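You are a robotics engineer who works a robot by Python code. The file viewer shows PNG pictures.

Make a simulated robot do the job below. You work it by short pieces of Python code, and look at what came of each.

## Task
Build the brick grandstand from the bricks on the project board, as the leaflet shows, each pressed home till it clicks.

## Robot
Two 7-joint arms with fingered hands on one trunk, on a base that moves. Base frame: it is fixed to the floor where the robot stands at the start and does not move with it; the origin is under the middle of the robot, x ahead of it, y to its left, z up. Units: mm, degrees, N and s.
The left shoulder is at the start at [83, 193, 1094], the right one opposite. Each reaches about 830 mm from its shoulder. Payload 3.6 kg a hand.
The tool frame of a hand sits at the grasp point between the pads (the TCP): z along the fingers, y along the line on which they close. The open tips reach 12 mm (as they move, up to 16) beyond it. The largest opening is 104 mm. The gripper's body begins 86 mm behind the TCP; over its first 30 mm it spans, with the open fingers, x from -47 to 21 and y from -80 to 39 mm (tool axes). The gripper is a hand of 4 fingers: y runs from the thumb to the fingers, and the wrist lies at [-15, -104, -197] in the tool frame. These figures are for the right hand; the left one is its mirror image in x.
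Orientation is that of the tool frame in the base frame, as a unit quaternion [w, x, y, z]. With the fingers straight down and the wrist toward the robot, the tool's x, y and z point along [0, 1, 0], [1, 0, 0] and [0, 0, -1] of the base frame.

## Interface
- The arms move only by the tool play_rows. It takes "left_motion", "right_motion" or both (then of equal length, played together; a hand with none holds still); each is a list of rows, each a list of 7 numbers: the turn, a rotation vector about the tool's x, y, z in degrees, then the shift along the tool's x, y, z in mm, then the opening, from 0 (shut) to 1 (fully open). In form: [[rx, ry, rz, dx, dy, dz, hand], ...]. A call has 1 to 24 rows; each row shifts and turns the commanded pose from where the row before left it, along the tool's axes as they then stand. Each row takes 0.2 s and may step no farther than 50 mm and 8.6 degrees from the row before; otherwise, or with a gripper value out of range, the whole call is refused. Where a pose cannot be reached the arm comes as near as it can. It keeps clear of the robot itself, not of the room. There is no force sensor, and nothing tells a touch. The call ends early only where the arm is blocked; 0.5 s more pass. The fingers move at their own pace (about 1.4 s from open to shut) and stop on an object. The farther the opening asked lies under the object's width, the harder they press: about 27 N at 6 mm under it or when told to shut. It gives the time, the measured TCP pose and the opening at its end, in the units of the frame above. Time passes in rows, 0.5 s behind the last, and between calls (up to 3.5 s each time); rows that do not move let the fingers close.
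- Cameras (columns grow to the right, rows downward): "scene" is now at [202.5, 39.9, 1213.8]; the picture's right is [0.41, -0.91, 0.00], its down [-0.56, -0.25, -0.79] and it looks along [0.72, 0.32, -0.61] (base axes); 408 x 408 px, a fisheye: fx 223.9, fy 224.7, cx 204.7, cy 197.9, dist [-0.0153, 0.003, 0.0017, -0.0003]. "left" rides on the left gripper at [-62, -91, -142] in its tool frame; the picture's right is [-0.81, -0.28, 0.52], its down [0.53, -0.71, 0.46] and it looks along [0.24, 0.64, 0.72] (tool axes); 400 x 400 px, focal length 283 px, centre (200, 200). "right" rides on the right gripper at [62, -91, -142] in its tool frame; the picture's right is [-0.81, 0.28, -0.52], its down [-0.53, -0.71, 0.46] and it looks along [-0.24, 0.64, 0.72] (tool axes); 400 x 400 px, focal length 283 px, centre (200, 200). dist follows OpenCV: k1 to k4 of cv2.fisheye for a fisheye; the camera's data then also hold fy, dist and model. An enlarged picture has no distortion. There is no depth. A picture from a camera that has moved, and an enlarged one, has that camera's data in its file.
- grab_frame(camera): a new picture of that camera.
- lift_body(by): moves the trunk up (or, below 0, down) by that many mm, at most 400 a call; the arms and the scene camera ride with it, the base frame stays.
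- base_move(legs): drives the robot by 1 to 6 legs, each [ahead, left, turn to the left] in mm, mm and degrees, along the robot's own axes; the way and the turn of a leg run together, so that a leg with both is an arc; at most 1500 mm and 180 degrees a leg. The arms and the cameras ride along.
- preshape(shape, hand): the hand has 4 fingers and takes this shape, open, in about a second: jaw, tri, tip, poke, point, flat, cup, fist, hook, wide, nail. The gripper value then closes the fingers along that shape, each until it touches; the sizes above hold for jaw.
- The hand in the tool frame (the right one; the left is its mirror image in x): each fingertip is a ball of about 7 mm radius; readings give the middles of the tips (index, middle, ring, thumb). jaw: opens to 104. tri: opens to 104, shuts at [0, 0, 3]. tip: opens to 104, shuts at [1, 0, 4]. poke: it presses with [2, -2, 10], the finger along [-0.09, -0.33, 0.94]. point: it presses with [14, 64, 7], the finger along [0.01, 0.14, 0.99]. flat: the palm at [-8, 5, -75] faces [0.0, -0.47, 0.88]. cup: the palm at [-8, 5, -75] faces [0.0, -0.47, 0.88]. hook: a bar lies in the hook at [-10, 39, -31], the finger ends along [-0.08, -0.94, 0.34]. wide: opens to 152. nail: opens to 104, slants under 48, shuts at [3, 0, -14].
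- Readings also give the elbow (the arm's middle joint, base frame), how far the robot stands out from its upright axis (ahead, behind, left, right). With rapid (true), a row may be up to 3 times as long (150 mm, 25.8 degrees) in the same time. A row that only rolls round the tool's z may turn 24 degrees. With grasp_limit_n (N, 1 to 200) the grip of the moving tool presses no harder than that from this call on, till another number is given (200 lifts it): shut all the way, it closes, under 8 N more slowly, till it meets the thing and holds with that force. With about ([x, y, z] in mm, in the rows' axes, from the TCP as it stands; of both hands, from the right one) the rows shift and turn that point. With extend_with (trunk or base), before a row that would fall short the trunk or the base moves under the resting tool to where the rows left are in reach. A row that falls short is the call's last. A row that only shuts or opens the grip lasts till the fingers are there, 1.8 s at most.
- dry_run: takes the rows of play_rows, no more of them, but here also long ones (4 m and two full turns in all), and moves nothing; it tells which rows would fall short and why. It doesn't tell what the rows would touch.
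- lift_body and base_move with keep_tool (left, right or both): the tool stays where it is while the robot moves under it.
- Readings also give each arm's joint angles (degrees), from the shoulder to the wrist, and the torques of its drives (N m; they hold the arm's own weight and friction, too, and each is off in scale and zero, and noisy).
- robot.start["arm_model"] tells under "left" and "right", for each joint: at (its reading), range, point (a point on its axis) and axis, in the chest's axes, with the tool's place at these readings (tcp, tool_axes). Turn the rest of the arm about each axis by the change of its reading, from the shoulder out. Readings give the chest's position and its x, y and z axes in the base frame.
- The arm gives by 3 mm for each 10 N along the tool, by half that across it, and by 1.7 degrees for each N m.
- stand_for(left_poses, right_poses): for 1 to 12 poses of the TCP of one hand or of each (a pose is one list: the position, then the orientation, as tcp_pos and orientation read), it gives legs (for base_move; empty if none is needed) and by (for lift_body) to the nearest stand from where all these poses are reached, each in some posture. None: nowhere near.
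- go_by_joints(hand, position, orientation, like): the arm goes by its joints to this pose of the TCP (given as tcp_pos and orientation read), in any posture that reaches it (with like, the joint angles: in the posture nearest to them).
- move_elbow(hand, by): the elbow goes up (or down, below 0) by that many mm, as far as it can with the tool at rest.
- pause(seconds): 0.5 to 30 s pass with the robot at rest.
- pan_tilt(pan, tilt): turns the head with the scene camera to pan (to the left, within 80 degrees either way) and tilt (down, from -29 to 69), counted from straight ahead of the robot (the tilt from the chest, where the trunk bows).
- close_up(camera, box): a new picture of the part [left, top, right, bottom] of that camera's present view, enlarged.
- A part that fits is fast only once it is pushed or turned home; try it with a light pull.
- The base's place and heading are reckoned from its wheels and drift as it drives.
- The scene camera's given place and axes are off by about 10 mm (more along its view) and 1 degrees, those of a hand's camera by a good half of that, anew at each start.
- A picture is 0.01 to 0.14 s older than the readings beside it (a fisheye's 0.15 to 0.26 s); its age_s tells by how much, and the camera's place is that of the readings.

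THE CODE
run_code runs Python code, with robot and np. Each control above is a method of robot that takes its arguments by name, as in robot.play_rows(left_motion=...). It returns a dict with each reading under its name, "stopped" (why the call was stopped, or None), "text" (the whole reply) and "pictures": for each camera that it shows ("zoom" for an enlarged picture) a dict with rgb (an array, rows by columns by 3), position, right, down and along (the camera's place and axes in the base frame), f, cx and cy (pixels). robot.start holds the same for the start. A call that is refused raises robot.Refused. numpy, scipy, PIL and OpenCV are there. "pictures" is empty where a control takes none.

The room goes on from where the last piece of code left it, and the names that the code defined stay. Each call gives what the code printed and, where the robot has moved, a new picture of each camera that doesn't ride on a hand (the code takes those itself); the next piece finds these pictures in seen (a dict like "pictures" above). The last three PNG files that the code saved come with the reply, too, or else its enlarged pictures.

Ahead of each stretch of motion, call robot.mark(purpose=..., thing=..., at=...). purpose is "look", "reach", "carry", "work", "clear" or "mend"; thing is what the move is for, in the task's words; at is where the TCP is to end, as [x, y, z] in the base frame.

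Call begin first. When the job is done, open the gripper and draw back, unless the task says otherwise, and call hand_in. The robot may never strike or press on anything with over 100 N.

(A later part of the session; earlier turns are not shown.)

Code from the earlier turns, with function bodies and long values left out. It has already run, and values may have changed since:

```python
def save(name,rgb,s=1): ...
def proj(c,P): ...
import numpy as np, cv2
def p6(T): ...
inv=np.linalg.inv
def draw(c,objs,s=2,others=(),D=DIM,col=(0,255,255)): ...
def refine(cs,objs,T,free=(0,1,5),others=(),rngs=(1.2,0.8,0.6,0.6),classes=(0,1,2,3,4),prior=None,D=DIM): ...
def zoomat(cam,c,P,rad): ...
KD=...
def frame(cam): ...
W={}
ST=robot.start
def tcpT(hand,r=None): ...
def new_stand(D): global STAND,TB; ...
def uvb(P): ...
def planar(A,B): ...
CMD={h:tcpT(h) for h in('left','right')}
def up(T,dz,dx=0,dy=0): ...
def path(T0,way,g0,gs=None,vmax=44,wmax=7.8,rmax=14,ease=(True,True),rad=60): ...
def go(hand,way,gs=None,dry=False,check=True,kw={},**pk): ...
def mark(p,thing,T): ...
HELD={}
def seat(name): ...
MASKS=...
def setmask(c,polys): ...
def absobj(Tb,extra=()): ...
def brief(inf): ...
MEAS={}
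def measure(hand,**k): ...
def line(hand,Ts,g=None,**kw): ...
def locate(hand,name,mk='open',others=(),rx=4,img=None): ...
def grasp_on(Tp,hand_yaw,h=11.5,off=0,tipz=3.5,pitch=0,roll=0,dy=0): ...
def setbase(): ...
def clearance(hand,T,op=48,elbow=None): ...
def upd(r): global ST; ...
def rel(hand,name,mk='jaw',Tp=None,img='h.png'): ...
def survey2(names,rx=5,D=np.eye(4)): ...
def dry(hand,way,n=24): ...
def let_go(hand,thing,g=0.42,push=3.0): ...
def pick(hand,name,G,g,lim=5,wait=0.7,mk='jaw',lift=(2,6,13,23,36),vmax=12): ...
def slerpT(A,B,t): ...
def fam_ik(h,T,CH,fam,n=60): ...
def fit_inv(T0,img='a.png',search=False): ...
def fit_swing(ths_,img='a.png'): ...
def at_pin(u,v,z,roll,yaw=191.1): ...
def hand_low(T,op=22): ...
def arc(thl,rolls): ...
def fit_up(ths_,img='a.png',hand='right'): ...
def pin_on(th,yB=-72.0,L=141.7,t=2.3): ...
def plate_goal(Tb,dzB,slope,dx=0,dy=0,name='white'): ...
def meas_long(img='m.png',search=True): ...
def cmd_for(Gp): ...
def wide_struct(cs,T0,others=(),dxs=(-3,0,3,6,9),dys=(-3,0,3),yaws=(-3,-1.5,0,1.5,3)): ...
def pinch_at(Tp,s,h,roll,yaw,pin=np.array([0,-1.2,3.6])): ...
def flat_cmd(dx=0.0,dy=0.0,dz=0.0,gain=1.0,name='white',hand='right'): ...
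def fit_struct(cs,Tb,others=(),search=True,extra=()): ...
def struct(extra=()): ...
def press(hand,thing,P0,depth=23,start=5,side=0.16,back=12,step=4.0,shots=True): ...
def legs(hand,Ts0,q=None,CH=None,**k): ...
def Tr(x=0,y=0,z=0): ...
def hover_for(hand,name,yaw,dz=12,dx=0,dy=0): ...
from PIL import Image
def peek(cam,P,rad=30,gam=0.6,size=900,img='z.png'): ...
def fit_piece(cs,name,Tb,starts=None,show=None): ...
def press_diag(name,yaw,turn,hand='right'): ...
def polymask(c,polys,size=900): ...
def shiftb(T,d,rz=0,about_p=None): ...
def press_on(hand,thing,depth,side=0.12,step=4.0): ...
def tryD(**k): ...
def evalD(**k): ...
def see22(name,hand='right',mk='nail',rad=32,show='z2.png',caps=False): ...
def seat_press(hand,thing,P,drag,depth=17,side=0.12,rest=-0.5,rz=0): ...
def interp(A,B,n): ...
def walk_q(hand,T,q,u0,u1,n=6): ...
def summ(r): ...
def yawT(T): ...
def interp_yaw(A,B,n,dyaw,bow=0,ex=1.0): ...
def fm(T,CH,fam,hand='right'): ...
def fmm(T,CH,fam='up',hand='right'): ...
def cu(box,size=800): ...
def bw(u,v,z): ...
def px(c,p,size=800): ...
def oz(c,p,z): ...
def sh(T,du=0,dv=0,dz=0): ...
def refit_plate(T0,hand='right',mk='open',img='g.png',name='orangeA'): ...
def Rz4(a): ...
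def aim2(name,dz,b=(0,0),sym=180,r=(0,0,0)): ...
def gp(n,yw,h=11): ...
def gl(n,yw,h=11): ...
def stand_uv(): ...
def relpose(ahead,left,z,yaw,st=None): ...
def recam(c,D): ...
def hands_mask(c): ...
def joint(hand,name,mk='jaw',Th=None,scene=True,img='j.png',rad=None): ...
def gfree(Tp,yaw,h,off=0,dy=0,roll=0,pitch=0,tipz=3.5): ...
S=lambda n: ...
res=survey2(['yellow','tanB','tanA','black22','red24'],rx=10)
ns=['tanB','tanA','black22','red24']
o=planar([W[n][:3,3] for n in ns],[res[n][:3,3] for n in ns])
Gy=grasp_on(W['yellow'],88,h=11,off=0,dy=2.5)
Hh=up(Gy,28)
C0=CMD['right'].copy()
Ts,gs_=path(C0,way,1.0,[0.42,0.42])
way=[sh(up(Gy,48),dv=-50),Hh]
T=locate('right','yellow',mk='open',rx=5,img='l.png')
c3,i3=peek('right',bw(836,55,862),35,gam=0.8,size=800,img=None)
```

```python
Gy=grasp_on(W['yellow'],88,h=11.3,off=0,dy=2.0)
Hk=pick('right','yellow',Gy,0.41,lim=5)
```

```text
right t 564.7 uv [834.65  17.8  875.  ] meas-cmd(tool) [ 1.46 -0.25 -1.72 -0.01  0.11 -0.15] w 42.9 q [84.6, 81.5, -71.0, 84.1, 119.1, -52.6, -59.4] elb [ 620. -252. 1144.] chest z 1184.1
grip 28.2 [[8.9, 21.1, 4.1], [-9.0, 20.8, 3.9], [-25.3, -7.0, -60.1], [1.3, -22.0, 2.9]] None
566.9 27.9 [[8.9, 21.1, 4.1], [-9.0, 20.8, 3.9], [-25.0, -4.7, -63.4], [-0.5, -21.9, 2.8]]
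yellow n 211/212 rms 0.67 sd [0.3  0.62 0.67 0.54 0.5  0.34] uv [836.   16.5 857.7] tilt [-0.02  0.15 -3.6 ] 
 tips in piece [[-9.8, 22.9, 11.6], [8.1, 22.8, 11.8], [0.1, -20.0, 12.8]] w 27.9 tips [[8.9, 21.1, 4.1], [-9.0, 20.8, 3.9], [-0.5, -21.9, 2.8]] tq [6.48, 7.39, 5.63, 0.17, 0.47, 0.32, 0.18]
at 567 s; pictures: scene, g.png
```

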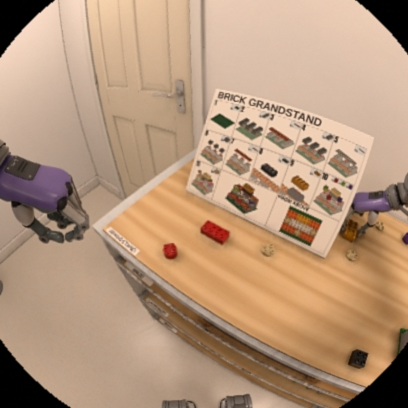

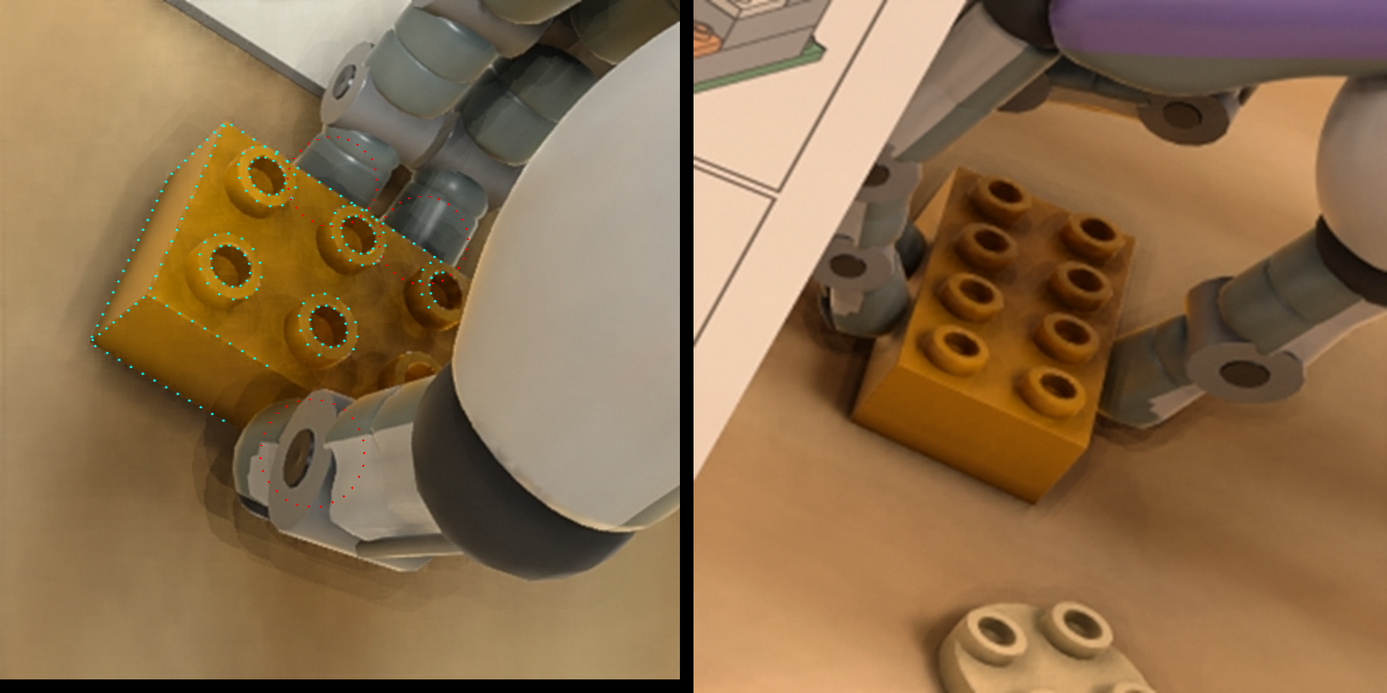

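```python
Y=hover_for('right','yellow',186,15)
mark('carry','yellow 2x4 brick',Y)
C0=CMD['right'].copy()
line('right',[sh(C0,dz=2),sh(C0,dz=6),sh(C0,dz=12,dv=-2),sh(C0,dz=19,dv=-8),sh(C0,dz=25,dv=-18)])
H0=HELD['right'][1].copy()
o=rel('right','yellow',Tp=tcpT('right')@H0); print('moved',np.round(p6(inv(H0)@o[1]),2)); HELD['right']=('yellow',o[1].copy())
Y=hover_for('right','yellow',186,15); C0=CMD['right'].copy()
A=up(Y,14); B=slerpT(C0,A,0.2); B=sh(B,du=30,dv=-30); B[2,3]=945
way=[B,A,Y]
Ts,_=path(C0,way,0,vmax=34); print(len(Ts),min(clearance('right',T,op=30)['panel'][0] for T in Ts),min(clearance('right',T,op=30)['wall'][0] for T in Ts))
d=dry('right',way+[up(Y,-13)]); print([np.round(uvb(T[:3,3])[0]).tolist() for T in Ts])
```

```text
right t 568.3 uv [836.02   0.86 900.  ] meas-cmd(tool) [ 0.15  0.88 -1.72 -0.13  0.1  -0.15] w 27.9 q [85.6, 84.8, -69.1, 85.2, 120.3, -56.1, -59.8] elb [ 612. -267. 1154.] chest z 1184.1
yellow n 211/213 rms 0.73 sd [0.29 0.61 0.66 0.53 0.49 0.35] uv [837.   -1.8 884.3] tilt [ 0.19  1.17 -3.27] 
 tips in piece [[-9.9, 22.5, 11.8], [8.0, 22.4, 12.4], [-0.2, -20.4, 13.4]] w 27.9 tips [[8.9, 21.1, 4.1], [-9.0, 20.8, 3.9], [-0.5, -21.9, 2.8]] tq [6.15, 7.56, 5.69, 0.58, 0.49, 0.46, 0.24]
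moved [-0.06  0.42 -0.51  0.13  1.16  0.23]
17 46 131
every row is in reach
right fingertips at the last pose, as now bent (base frame): [[629.0, -94.0, 961.0], [622.0, -78.0, 961.0], [639.0, -54.0, 1030.0], [664.0, -68.0, 962.0]]
[[834.0, -10.0, 904.0], [830.0, -29.0, 914.0], [821.0, -57.0, 929.0], [808.0, -84.0, 941.0], [792.0, -104.0, 948.0], [773.0, -123.0, 954.0], [752.0, -140.0, 958.0], [731.0, -158.0, 962.0], [710.0, -176.0, 967.0], [689.0, -194.0, 971.0], [667.0, -212.0, 975.0], [646.0, -230.0, 979.0], [626.0, -248.0, 983.0], [610.0, -261.0, 986.0], [600.0, -270.0, 986.0], [591.0, -277.0, 982.0], [591.0, -277.0, 977.0]]
at 568 s; pictures: scene, h.png
```

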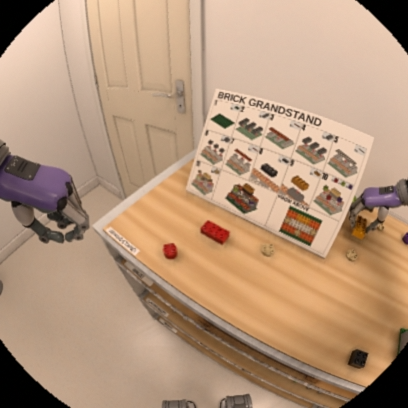

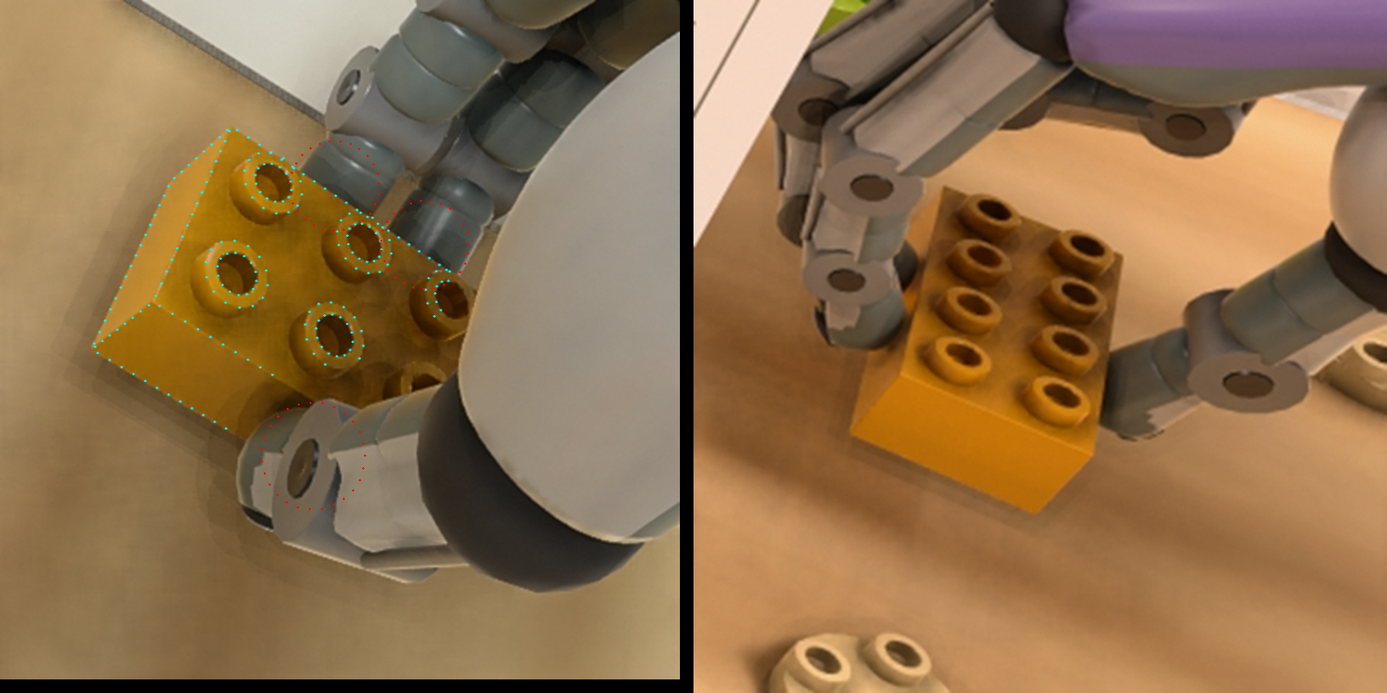

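```python
mark('carry','yellow 2x4 brick',Y)
go('right',way,vmax=34)
measure('right',scene=False)
```

```text
17 rows: every row is in reach
right t 572.1 uv [ 591.3 -277.9  977.6] meas-cmd(tool) [ 0.62 -0.32 -1.04 -0.29  0.08  0.09] w 27.8 q [83.3, 127.7, -76.9, 114.4, 116.7, -103.1, -160.9] elb [ 441. -354. 1275.] chest z 1184.4
held n 419/425 rms 0.62 sd [0.21 0.42 0.45 0.38 0.33 0.22] moved in hand [-0.29 -0.58  0.51 -0.3   0.02 -0.09]
struct n 1803/1929 rms 0.79 sd [0.06 0.06 0.1  0.04 0.04 0.03] vs map [ 7.35  0.61  2.14 -0.18  0.12  0.22]
ERR hand cam [-6.7  -1.57 14.03  0.31 -0.11 -0.33]
at 572 s; pictures: scene, m.png
```

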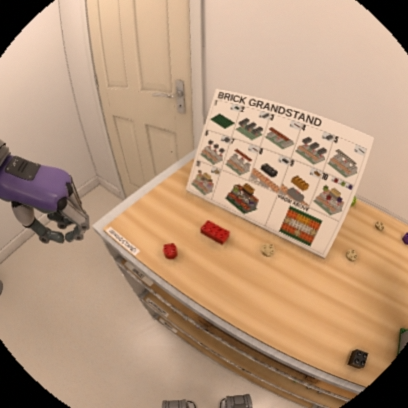

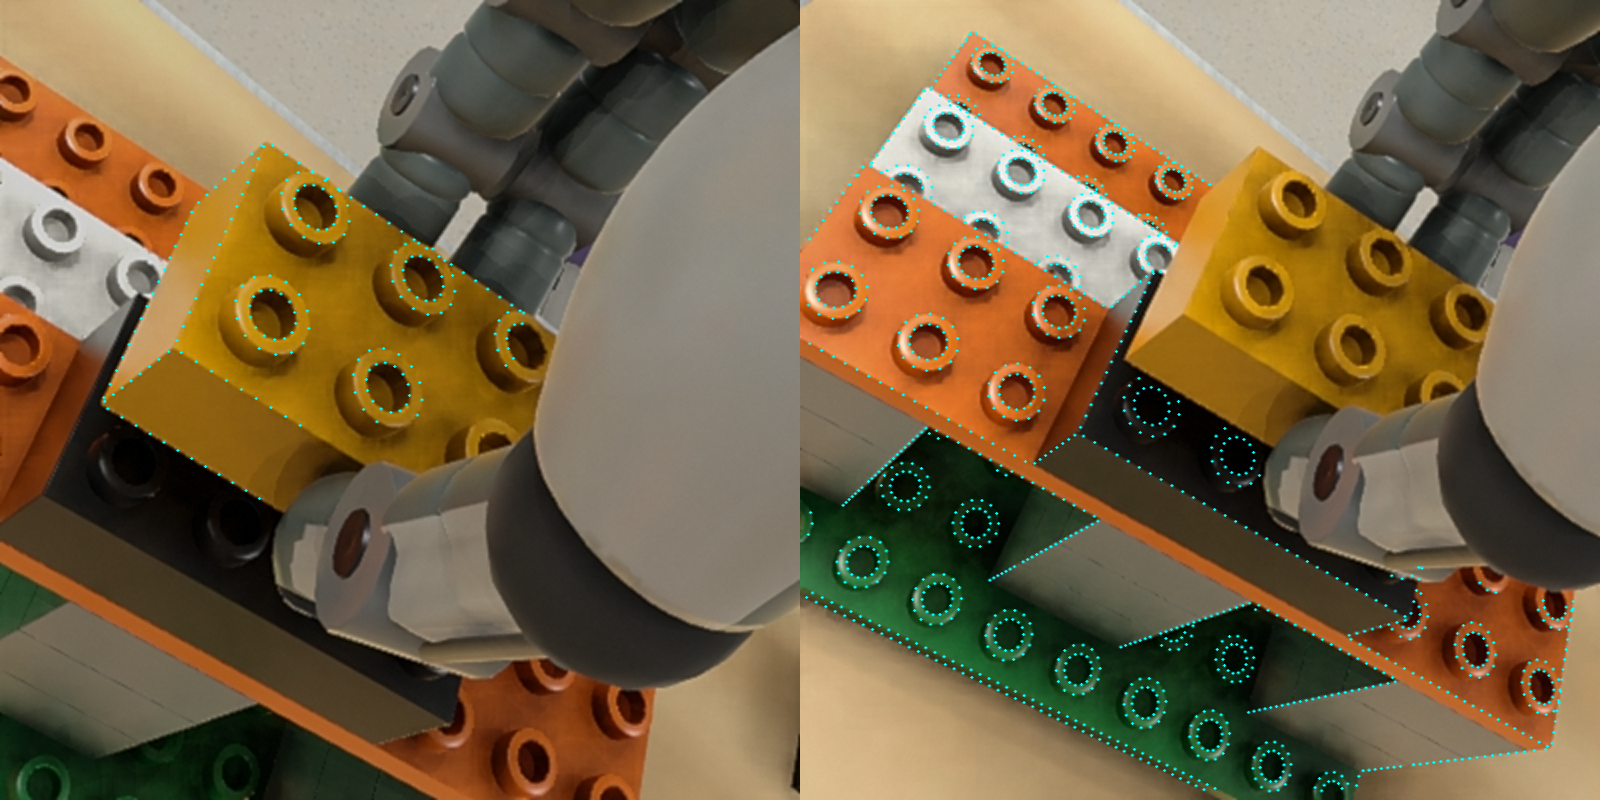

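```python
import inspect
A=aim2('yellow',6)
mark('carry','yellow 2x4 brick',A)
line('right',[slerpT(CMD['right'],A,t) for t in (.45,.85,1)])
measure('right',scene=False)
```

```text
right t 573.1 uv [ 598.44 -274.01  971.1 ] meas-cmd(tool) [-0.9  -1.13 -2.55 -0.08 -0.29 -0.25] w 29.3 q [82.9, 125.7, -77.2, 113.3, 116.1, -102.4, -160.8] elb [ 447. -353. 1268.] chest z 1184.4
held n 413/422 rms 0.62 sd [0.21 0.42 0.45 0.38 0.34 0.23] moved in hand [-0.21 -0.53  0.64 -0.29 -0.95 -0.9 ]
struct n 1720/1894 rms 0.79 sd [0.06 0.07 0.1  0.05 0.04 0.04] vs map [ 7.6  -0.01  3.22 -0.07  0.03  0.18]
ERR hand cam [ 1.21  0.49  6.57  1.23 -0.37 -0.75]
at 573 s; pictures: scene, m.png
```

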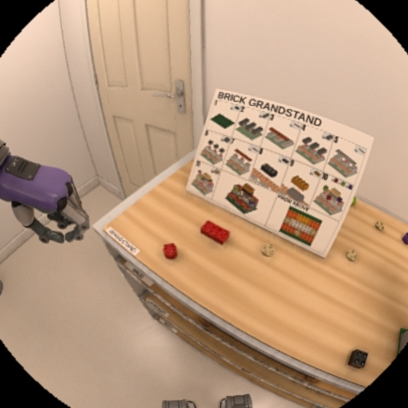

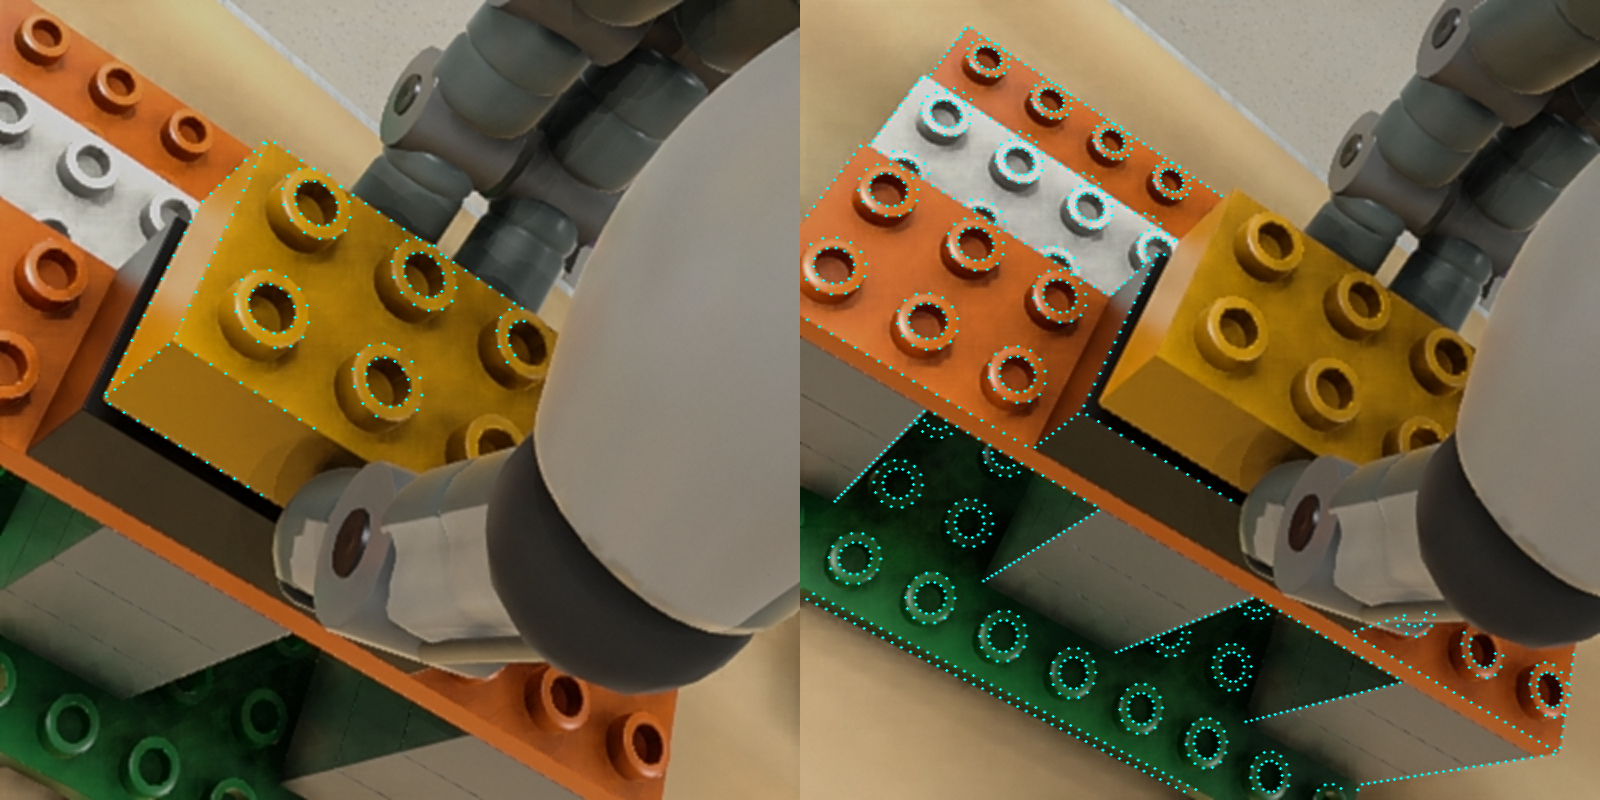

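```python
p=MEAS['Tb'][:3,3]; print(p, ST.keys())
c=frame('scene'); print(c['position'],c['along'])
d=p+np.array([0,0,50])-np.array(c['position']); print(np.degrees(np.arctan2(d[1],d[0])),np.degrees(np.arctan2(-d[2],np.hypot(d[0],d[1]))), np.linalg.norm(d))
al=np.array(c['along']); print(np.degrees(np.arctan2(al[1],al[0])),np.degrees(np.arcsin(-al[2])))
d=W['lime'][:3,3]-np.array(c['position']); print('lime',np.degrees(np.arctan2(d[1],d[0])),np.degrees(np.arctan2(-d[2],np.hypot(d[0],d[1]))), np.linalg.norm(d))
print(ST['right_elbow'] if 'right_elbow' in ST else '')
```

```text
[622.1  -85.68 860.45] dict_keys(['stopped', 'text', 'time', 'left_tcp_pos', 'left_orientation', 'left_grip_width', 'left_shape', 'left_fingertips', 'left_joint angles', 'left_joint torques', 'left_elbow', 'right_tcp_pos', 'right_orientation', 'right_grip_width', 'right_shape', 'right_fingertips', 'right_joint angles', 'right_joint torques', 'right_elbow', "right joints allow a turn about the tool's z of", 'trunk travel left (down, up)', 'robot x, y, heading', 'stands out', 'chest position', 'chest axes', 'head pan, tilt', 'pictures'])
[ 279.72  264.31 1287.03] [ 0.44  0.59 -0.68]
-45.630175999098554 37.56562332402118 617.6727370941284
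53.3478182189364 42.67864668810269
lime 6.122939022307166 34.11309078583295 763.7846148611847
[530.0, -193.5, 1268.5]
at 573 s; pictures: none, as the robot has not moved
```

```python
print(ST['head pan, tilt'])
mark('look','yellow 2x4 brick',CMD['right'])
r=robot.pan_tilt(pan=-76,tilt=38); upd(r); print(r['stopped'],ST['head pan, tilt'])
measure('right',scene=False)
s0=frame('scene'); z=zoomat('scene',s0,(MEAS['Tb']@np.array([0,0,45,1.]))[:3],110)
save('s.png',cv2.resize(draw(z,absobj(MEAS['Tb'])+[(KD['yellow'],MEAS['Th'])],2),(900,900)))
```

```text
[-5.0, 42.0]
None [-75.9, 37.9]
held n 413/422 rms 0.63 sd [0.2  0.43 0.46 0.38 0.34 0.24] moved in hand [ 0.01 -0.01  0.01 -0.02 -0.04 -0.04]
struct n 1744/1897 rms 0.79 sd [0.06 0.07 0.1  0.05 0.04 0.04] vs map [ 7.19 -0.05  2.97 -0.07  0.02  0.18]
ERR hand cam [ 1.54  0.47  6.9   1.26 -0.38 -0.79]
at 575 s; pictures: scene, m.png, s.png
```

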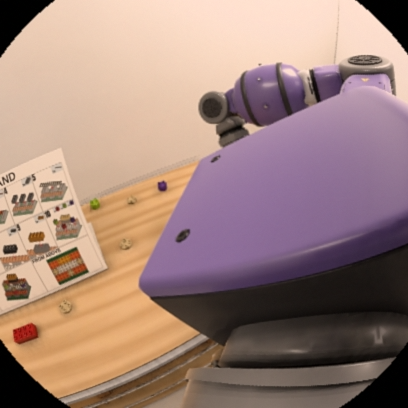

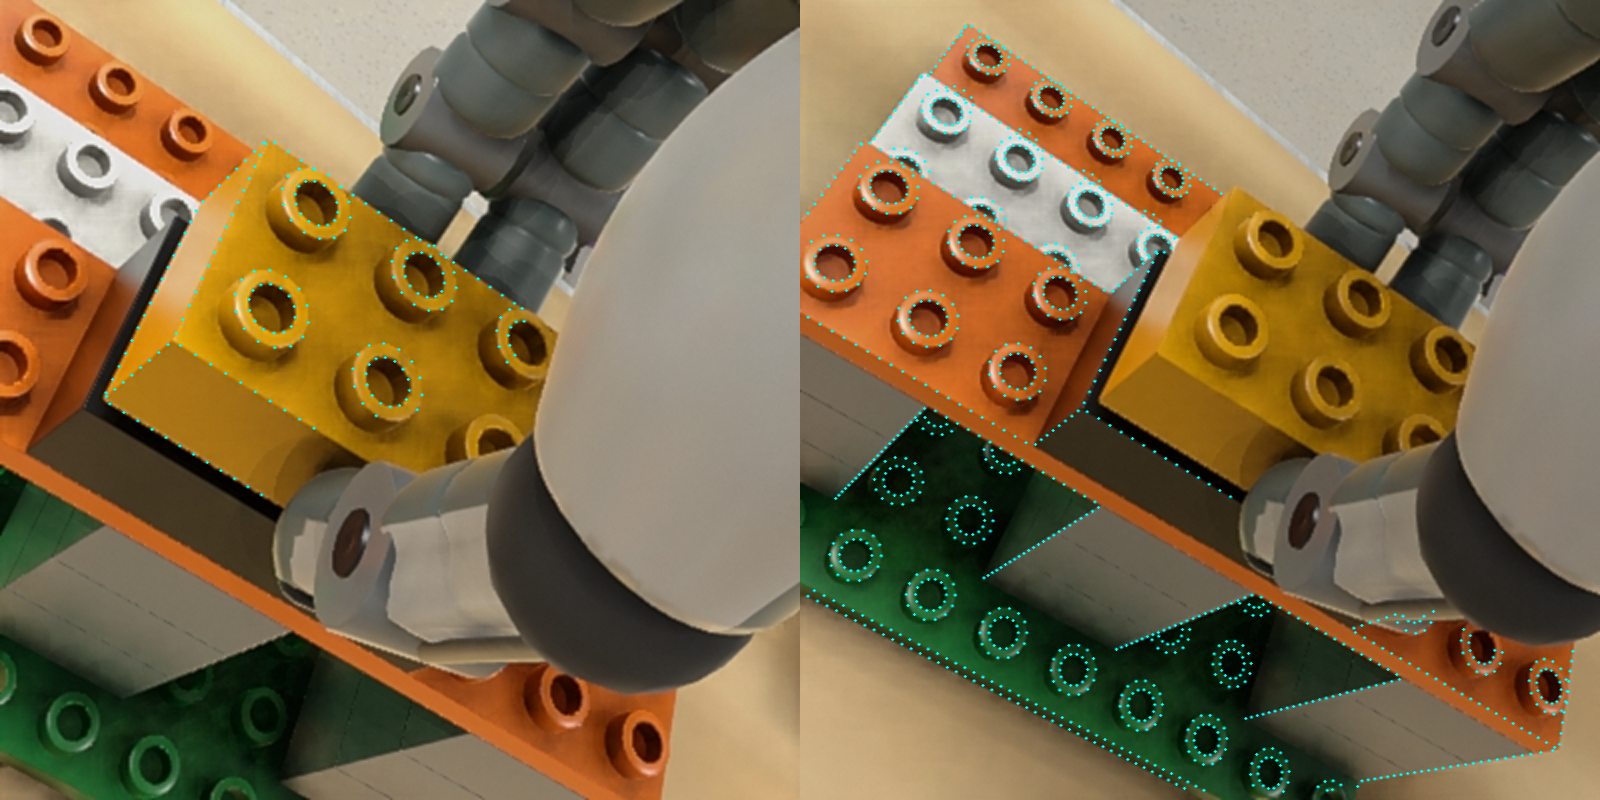

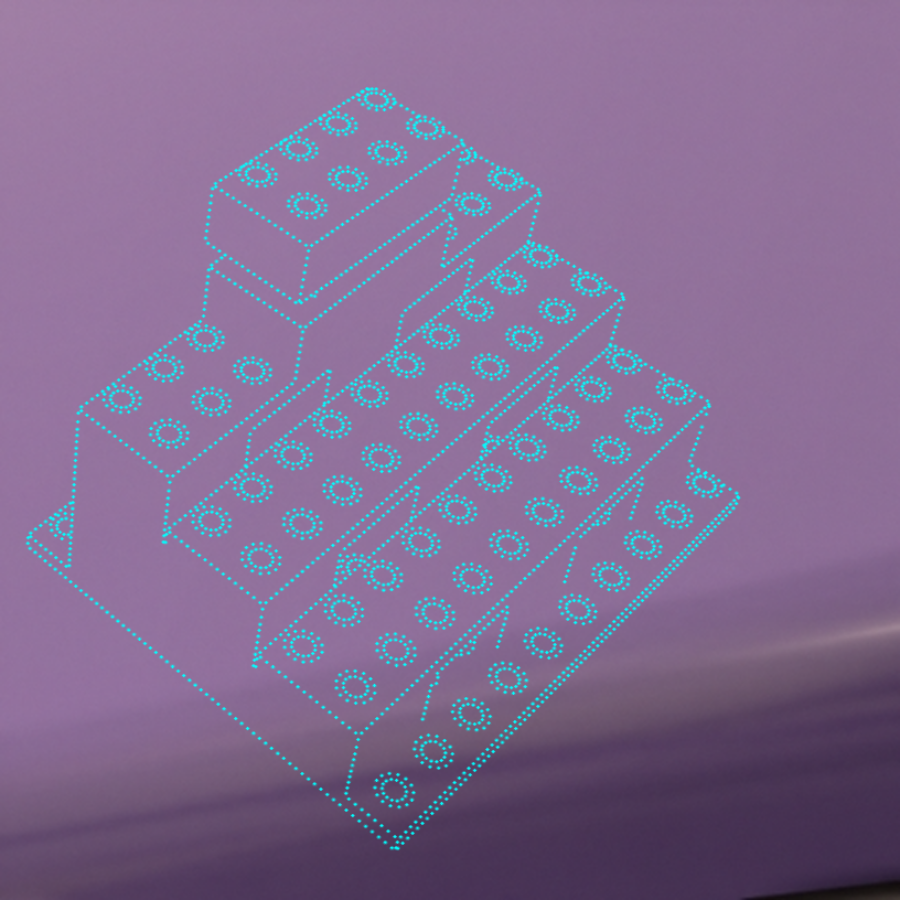

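```python
A=aim2('yellow',3.8,r=(0.4,0,0))
mark('carry','yellow 2x4 brick',A)
line('right',[slerpT(CMD['right'],A,t) for t in (.6,1)])
measure('right',scene=False)
```

```text
right t 575.6 uv [ 595.9  -276.02  968.3 ] meas-cmd(tool) [ 0.54  0.2  -2.83  0.08 -0.03 -0.45] w 29.4 q [82.4, 125.5, -77.3, 114.3, 115.0, -102.2, -160.3] elb [ 453. -353. 1269.] chest z 1184.4
held n 415/422 rms 0.59 sd [0.19 0.42 0.45 0.37 0.33 0.23] moved in hand [ 0.13 -0.13  0.01 -0.16 -0.29  0.25]
struct n 1714/1869 rms 0.78 sd [0.06 0.06 0.1  0.05 0.04 0.04] vs map [ 7.76 -0.54  3.28 -0.29  0.05  0.42]
ERR hand cam [-0.14 -0.07  4.15  0.51 -0.37  0.41]
at 576 s; pictures: scene, m.png
```

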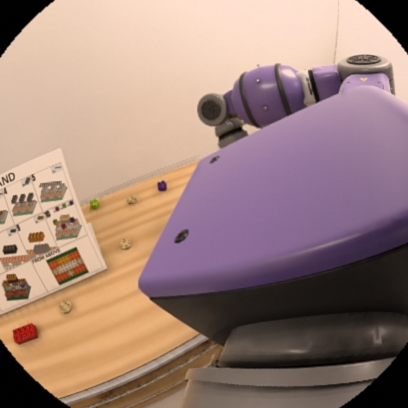

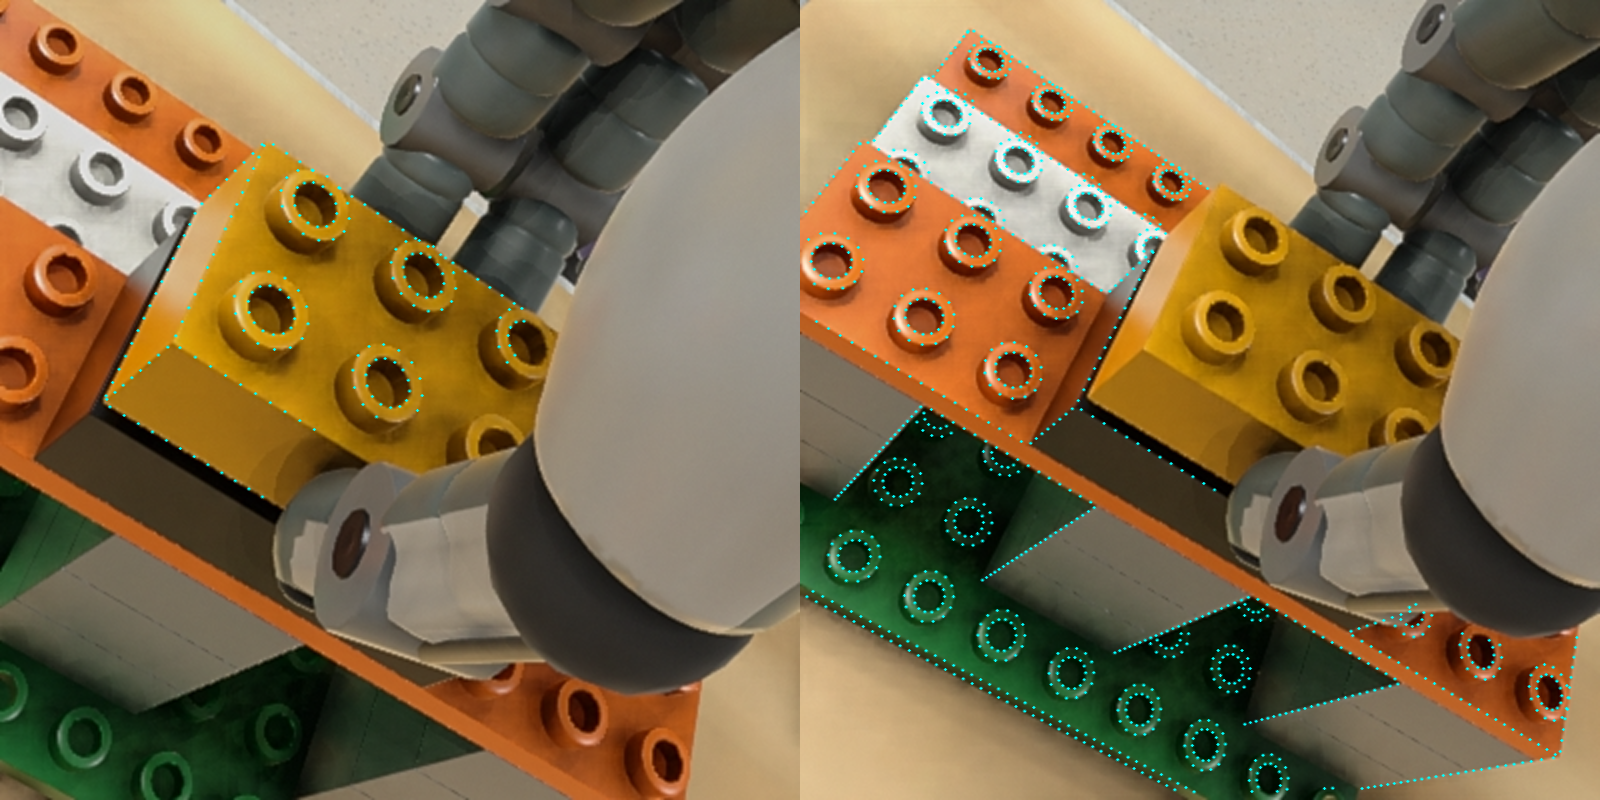

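```python
A=aim2('yellow',2.8,r=(0.2,-0.1,0))
mark('carry','yellow 2x4 brick',A)
line('right',[A])
measure('right',scene=False)
```

```text
right t 576.0 uv [ 596.68 -275.22  966.1 ] meas-cmd(tool) [ 0.01 -0.48 -1.98  0.02  0.01 -0.54] w 29.9 q [82.2, 125.1, -77.4, 114.1, 115.0, -102.2, -159.7] elb [ 454. -351. 1272.] chest z 1184.4
held n 415/422 rms 0.62 sd [0.2  0.43 0.46 0.39 0.34 0.23] moved in hand [-0.02  0.11 -0.06  0.09  0.15 -0.29]
struct n 1375/1906 rms 1.13 sd [0.08 0.09 0.2  0.06 0.06 0.05] vs map [ 6.82  0.49  2.41 -0.13 -0.07 -0.17]
ERR hand cam [ 0.54 -0.11  4.73 -0.13  0.21  0.16]
at 576 s; pictures: scene, m.png
```

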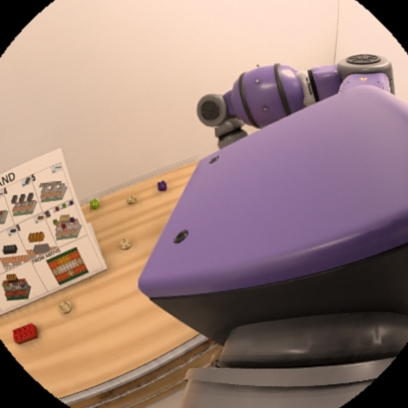

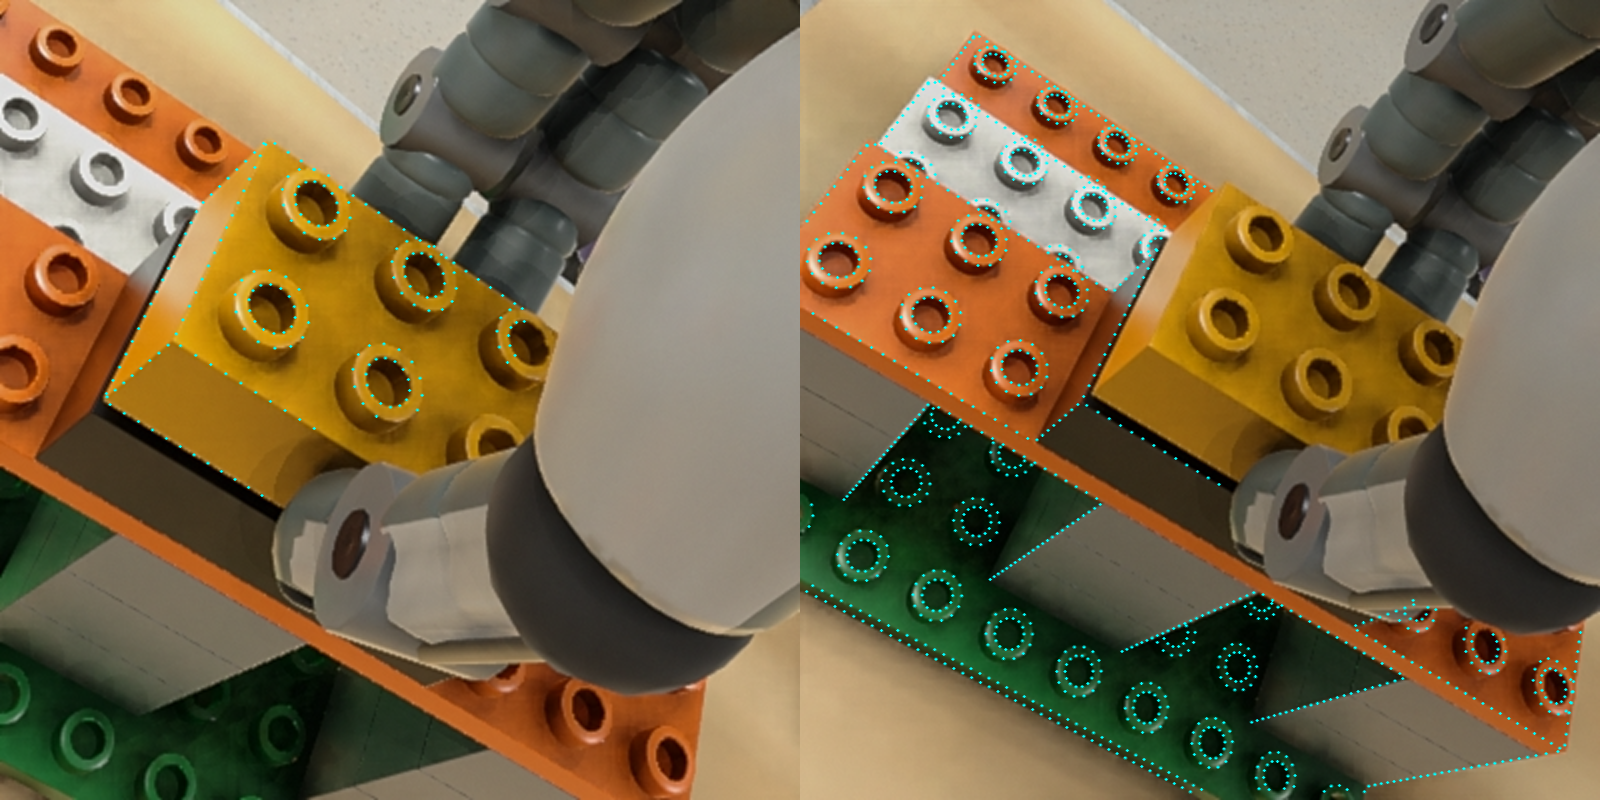

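```python
measure('right',scene=False)
measure('right',scene=False)
```

```text
held n 415/422 rms 0.63 sd [0.2  0.44 0.46 0.39 0.34 0.24] moved in hand [-0.01 -0.02  0.03 -0.01 -0.    0.01]
struct n 1382/1906 rms 1.13 sd [0.08 0.09 0.2  0.06 0.06 0.05] vs map [ 6.83  0.47  2.49 -0.13 -0.06 -0.17]
ERR hand cam [ 0.52 -0.11  4.69 -0.12  0.18  0.16]
held n 414/422 rms 0.63 sd [0.2  0.44 0.46 0.39 0.34 0.24] moved in hand [ 0.    0.01 -0.01  0.01  0.    0.  ]
struct n 1380/1906 rms 1.11 sd [0.08 0.09 0.2  0.05 0.06 0.04] vs map [ 6.84  0.45  2.52 -0.14 -0.06 -0.16]
ERR hand cam [ 0.49 -0.1   4.64 -0.12  0.19  0.16]
at 576 s; pictures: m.png
```

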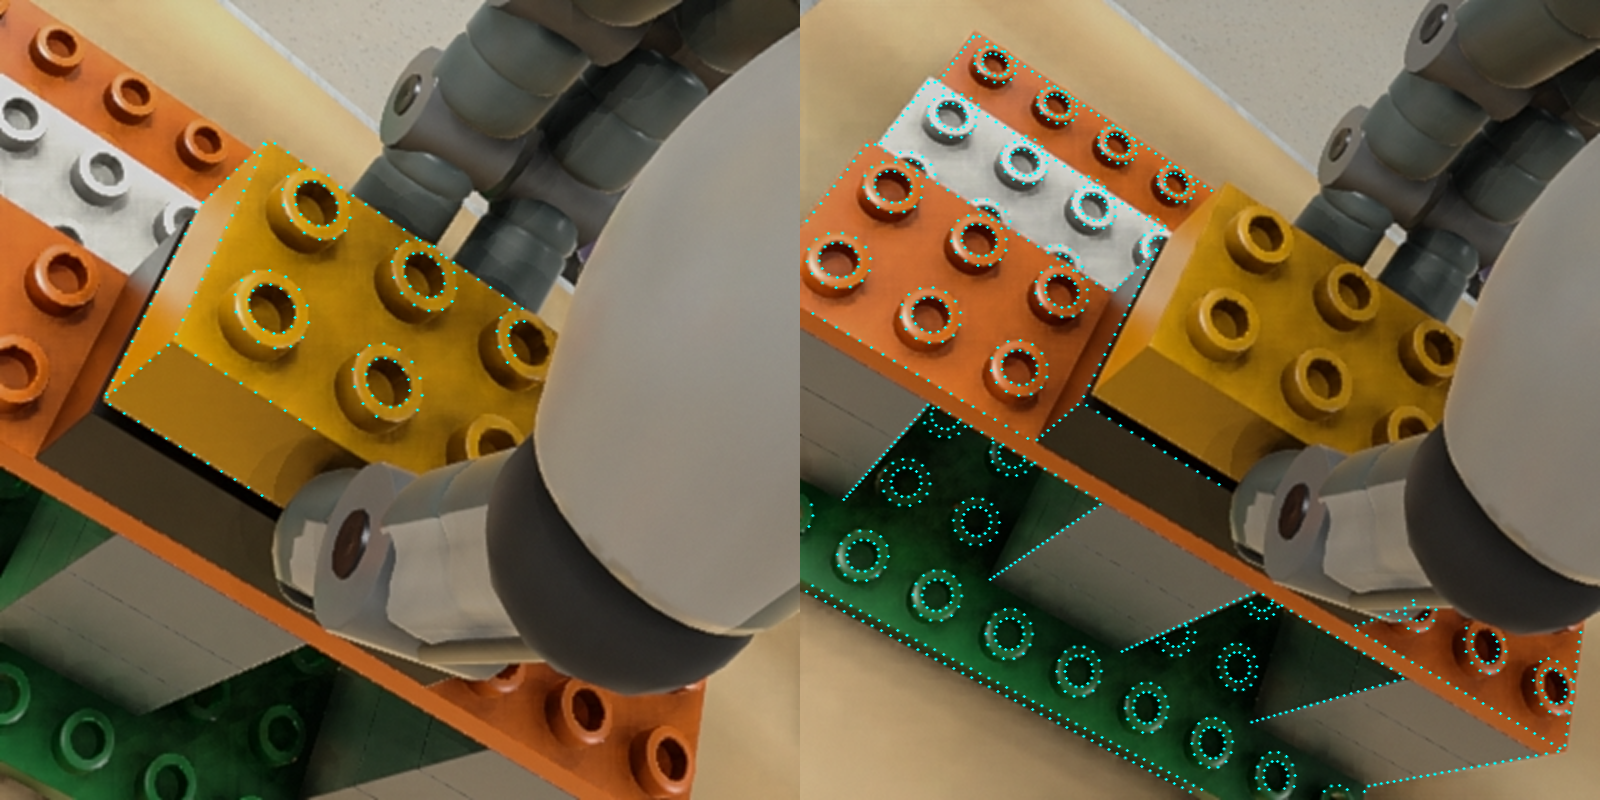

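```python
def restruct(hand,mk='jaw',starts=((0,0,0),(1,-1,1),(0.5,-0.5,-1),(1.5,0,0),(0,-1.5,0),(-1,1,-1),(1,1,1)),rad=100):
    c0=frame(hand); Tb=MEAS['Tb']
    z=setmask(zoomat(hand,c0,(Tb@np.array([0,0,45,1.]))[:3],rad),MASKS[mk]); res=[]
    oth=[(KD[HELD[hand][0]],MEAS['Th'])] if hand in HELD else []
    for s in starts:
        T,i=refine([z],struct(),Tb@Tr(*s),free=(0,1,2,3,4,5),others=oth,rngs=(3,2,1.5,1.0,0.8,0.6)); res.append((i,T)); print(s,brief(i),np.round(p6(inv(Tb)@T),2))
    return res,z
res,z=restruct('right')
print(res[0][0].keys() if hasattr(res[0][0],'keys') else res[0][0])
```

```text
(0, 0, 0) n 1315/1428 rms 0.91 sd [0.08 0.09 0.15 0.08 0.06 0.05] [ 0.29 -0.46  1.21 -0.24  0.21  0.15]
(1, -1, 1) n 1316/1428 rms 0.90 sd [0.08 0.09 0.15 0.08 0.06 0.05] [ 0.29 -0.45  1.2  -0.24  0.21  0.15]
(0.5, -0.5, -1) n 1316/1428 rms 0.90 sd [0.08 0.09 0.15 0.08 0.06 0.05] [ 0.29 -0.45  1.2  -0.24  0.21  0.15]
(1.5, 0, 0) n 1316/1428 rms 0.90 sd [0.08 0.09 0.15 0.08 0.06 0.05] [ 0.29 -0.45  1.2  -0.24  0.21  0.15]
(0, -1.5, 0) n 1315/1428 rms 0.91 sd [0.08 0.09 0.15 0.08 0.06 0.05] [ 0.29 -0.46  1.2  -0.24  0.21  0.15]
(-1, 1, -1) n 1316/1428 rms 0.91 sd [0.08 0.09 0.15 0.08 0.06 0.05] [ 0.29 -0.46  1.2  -0.25  0.21  0.15]
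(1, 1, 1) n 1316/1428 rms 0.90 sd [0.08 0.09 0.15 0.08 0.06 0.05] [ 0.29 -0.46  1.2  -0.24  0.21  0.15]
dict_keys(['n', 'tot', 'rms', 'd', 'sd', 'M'])
at 576 s; pictures: 2240_zoom.png
```

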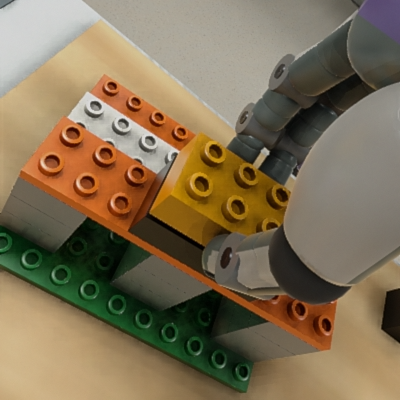

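```python
MEAS['Tb']=res[0][1]; setbase()
measure('right',scene=False)
```

```text
held n 411/422 rms 0.62 sd [0.2  0.45 0.47 0.39 0.34 0.24] moved in hand [ 0.01 -0.01  0.01  0.04 -0.03 -0.03]
struct n 1795/1948 rms 0.79 sd [0.06 0.06 0.1  0.05 0.04 0.04] vs map [ 0.01  0.03  0.01 -0.3   0.16 -0.04]
ERR hand cam [-0.15  0.    3.56  0.07  0.01  0.01]
at 576 s; pictures: m.png
```

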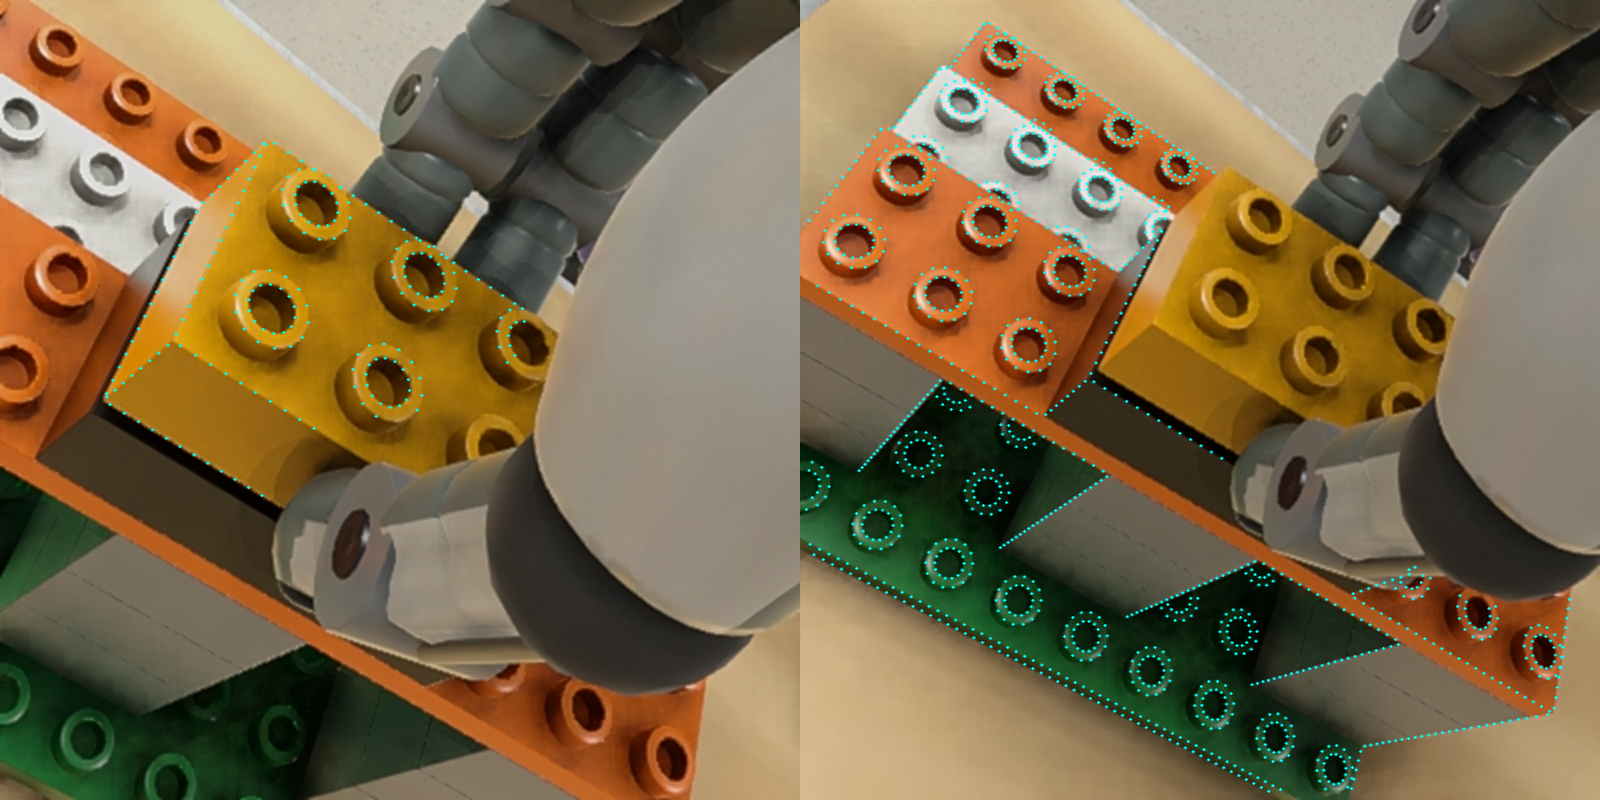

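```python
T0=let_go('right','yellow 2x4 brick',g=0.40,push=1.2)
W['yellow']=W['base']@seat('yellow')@Tr(0,0,3.4)
measure_=None
c0=frame('right'); z=setmask(zoomat('right',c0,W['yellow'][:3,3]+[0,0,10],50),MASKS['jaw'])
T,i=refine([z],KD['yellow'],W['yellow'],free=(0,1,2,3,4,5),rngs=(2,1.5,1.0,0.8,0.6)); print(brief(i))
MEAS['Th']=T; res,z2=restruct('right',starts=((0,0,0),)); MEAS['Tb']=res[0][1]
joint('right','yellow',scene=False)
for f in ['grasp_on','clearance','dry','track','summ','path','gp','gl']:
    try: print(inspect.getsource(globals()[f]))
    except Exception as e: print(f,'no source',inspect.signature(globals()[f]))
```

```text
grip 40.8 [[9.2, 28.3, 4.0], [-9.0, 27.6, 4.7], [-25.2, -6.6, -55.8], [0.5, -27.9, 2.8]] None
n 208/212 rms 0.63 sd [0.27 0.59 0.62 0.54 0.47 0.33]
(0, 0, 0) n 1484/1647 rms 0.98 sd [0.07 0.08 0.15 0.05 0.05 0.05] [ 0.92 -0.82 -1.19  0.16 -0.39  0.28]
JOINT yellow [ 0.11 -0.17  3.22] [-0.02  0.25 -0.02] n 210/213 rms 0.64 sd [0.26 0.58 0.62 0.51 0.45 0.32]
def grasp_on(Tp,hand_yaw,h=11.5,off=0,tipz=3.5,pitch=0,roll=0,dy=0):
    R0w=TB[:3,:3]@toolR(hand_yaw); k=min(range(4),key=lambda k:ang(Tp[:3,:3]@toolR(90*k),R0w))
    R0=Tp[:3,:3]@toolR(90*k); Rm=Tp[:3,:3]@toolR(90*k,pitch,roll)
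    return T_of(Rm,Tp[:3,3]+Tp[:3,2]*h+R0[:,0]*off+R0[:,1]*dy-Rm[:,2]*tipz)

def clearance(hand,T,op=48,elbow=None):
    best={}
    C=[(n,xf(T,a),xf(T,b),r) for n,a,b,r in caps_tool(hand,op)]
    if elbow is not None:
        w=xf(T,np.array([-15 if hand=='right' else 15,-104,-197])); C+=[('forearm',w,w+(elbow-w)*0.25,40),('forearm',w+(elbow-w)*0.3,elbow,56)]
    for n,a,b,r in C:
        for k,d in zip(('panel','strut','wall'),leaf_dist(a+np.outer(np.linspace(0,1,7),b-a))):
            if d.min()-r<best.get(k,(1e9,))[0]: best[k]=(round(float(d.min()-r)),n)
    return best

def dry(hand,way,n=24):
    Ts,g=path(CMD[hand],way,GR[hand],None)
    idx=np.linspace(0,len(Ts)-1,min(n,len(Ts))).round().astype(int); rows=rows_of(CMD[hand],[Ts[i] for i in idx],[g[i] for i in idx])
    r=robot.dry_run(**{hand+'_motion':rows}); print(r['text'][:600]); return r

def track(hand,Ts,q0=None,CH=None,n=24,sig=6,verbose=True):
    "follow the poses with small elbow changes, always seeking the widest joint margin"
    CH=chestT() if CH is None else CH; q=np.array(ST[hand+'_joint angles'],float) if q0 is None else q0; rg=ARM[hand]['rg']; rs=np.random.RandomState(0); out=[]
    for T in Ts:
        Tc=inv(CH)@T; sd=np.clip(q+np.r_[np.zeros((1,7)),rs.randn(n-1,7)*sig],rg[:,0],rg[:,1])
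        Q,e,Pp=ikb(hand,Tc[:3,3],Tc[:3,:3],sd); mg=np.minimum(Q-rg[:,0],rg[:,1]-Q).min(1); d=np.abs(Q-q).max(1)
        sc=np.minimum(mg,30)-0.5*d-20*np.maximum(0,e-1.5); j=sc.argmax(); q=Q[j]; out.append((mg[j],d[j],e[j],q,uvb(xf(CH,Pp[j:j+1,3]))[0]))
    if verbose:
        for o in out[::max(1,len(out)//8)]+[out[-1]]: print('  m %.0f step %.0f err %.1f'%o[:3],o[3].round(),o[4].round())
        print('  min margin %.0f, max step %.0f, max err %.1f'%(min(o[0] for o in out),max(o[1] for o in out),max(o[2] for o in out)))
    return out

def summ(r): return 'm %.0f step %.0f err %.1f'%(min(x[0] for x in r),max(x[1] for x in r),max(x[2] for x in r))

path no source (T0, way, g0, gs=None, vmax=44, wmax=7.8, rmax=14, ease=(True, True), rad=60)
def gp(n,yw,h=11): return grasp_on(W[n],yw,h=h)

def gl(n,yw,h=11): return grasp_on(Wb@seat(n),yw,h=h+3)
at 578 s; pictures: scene, j.png
```

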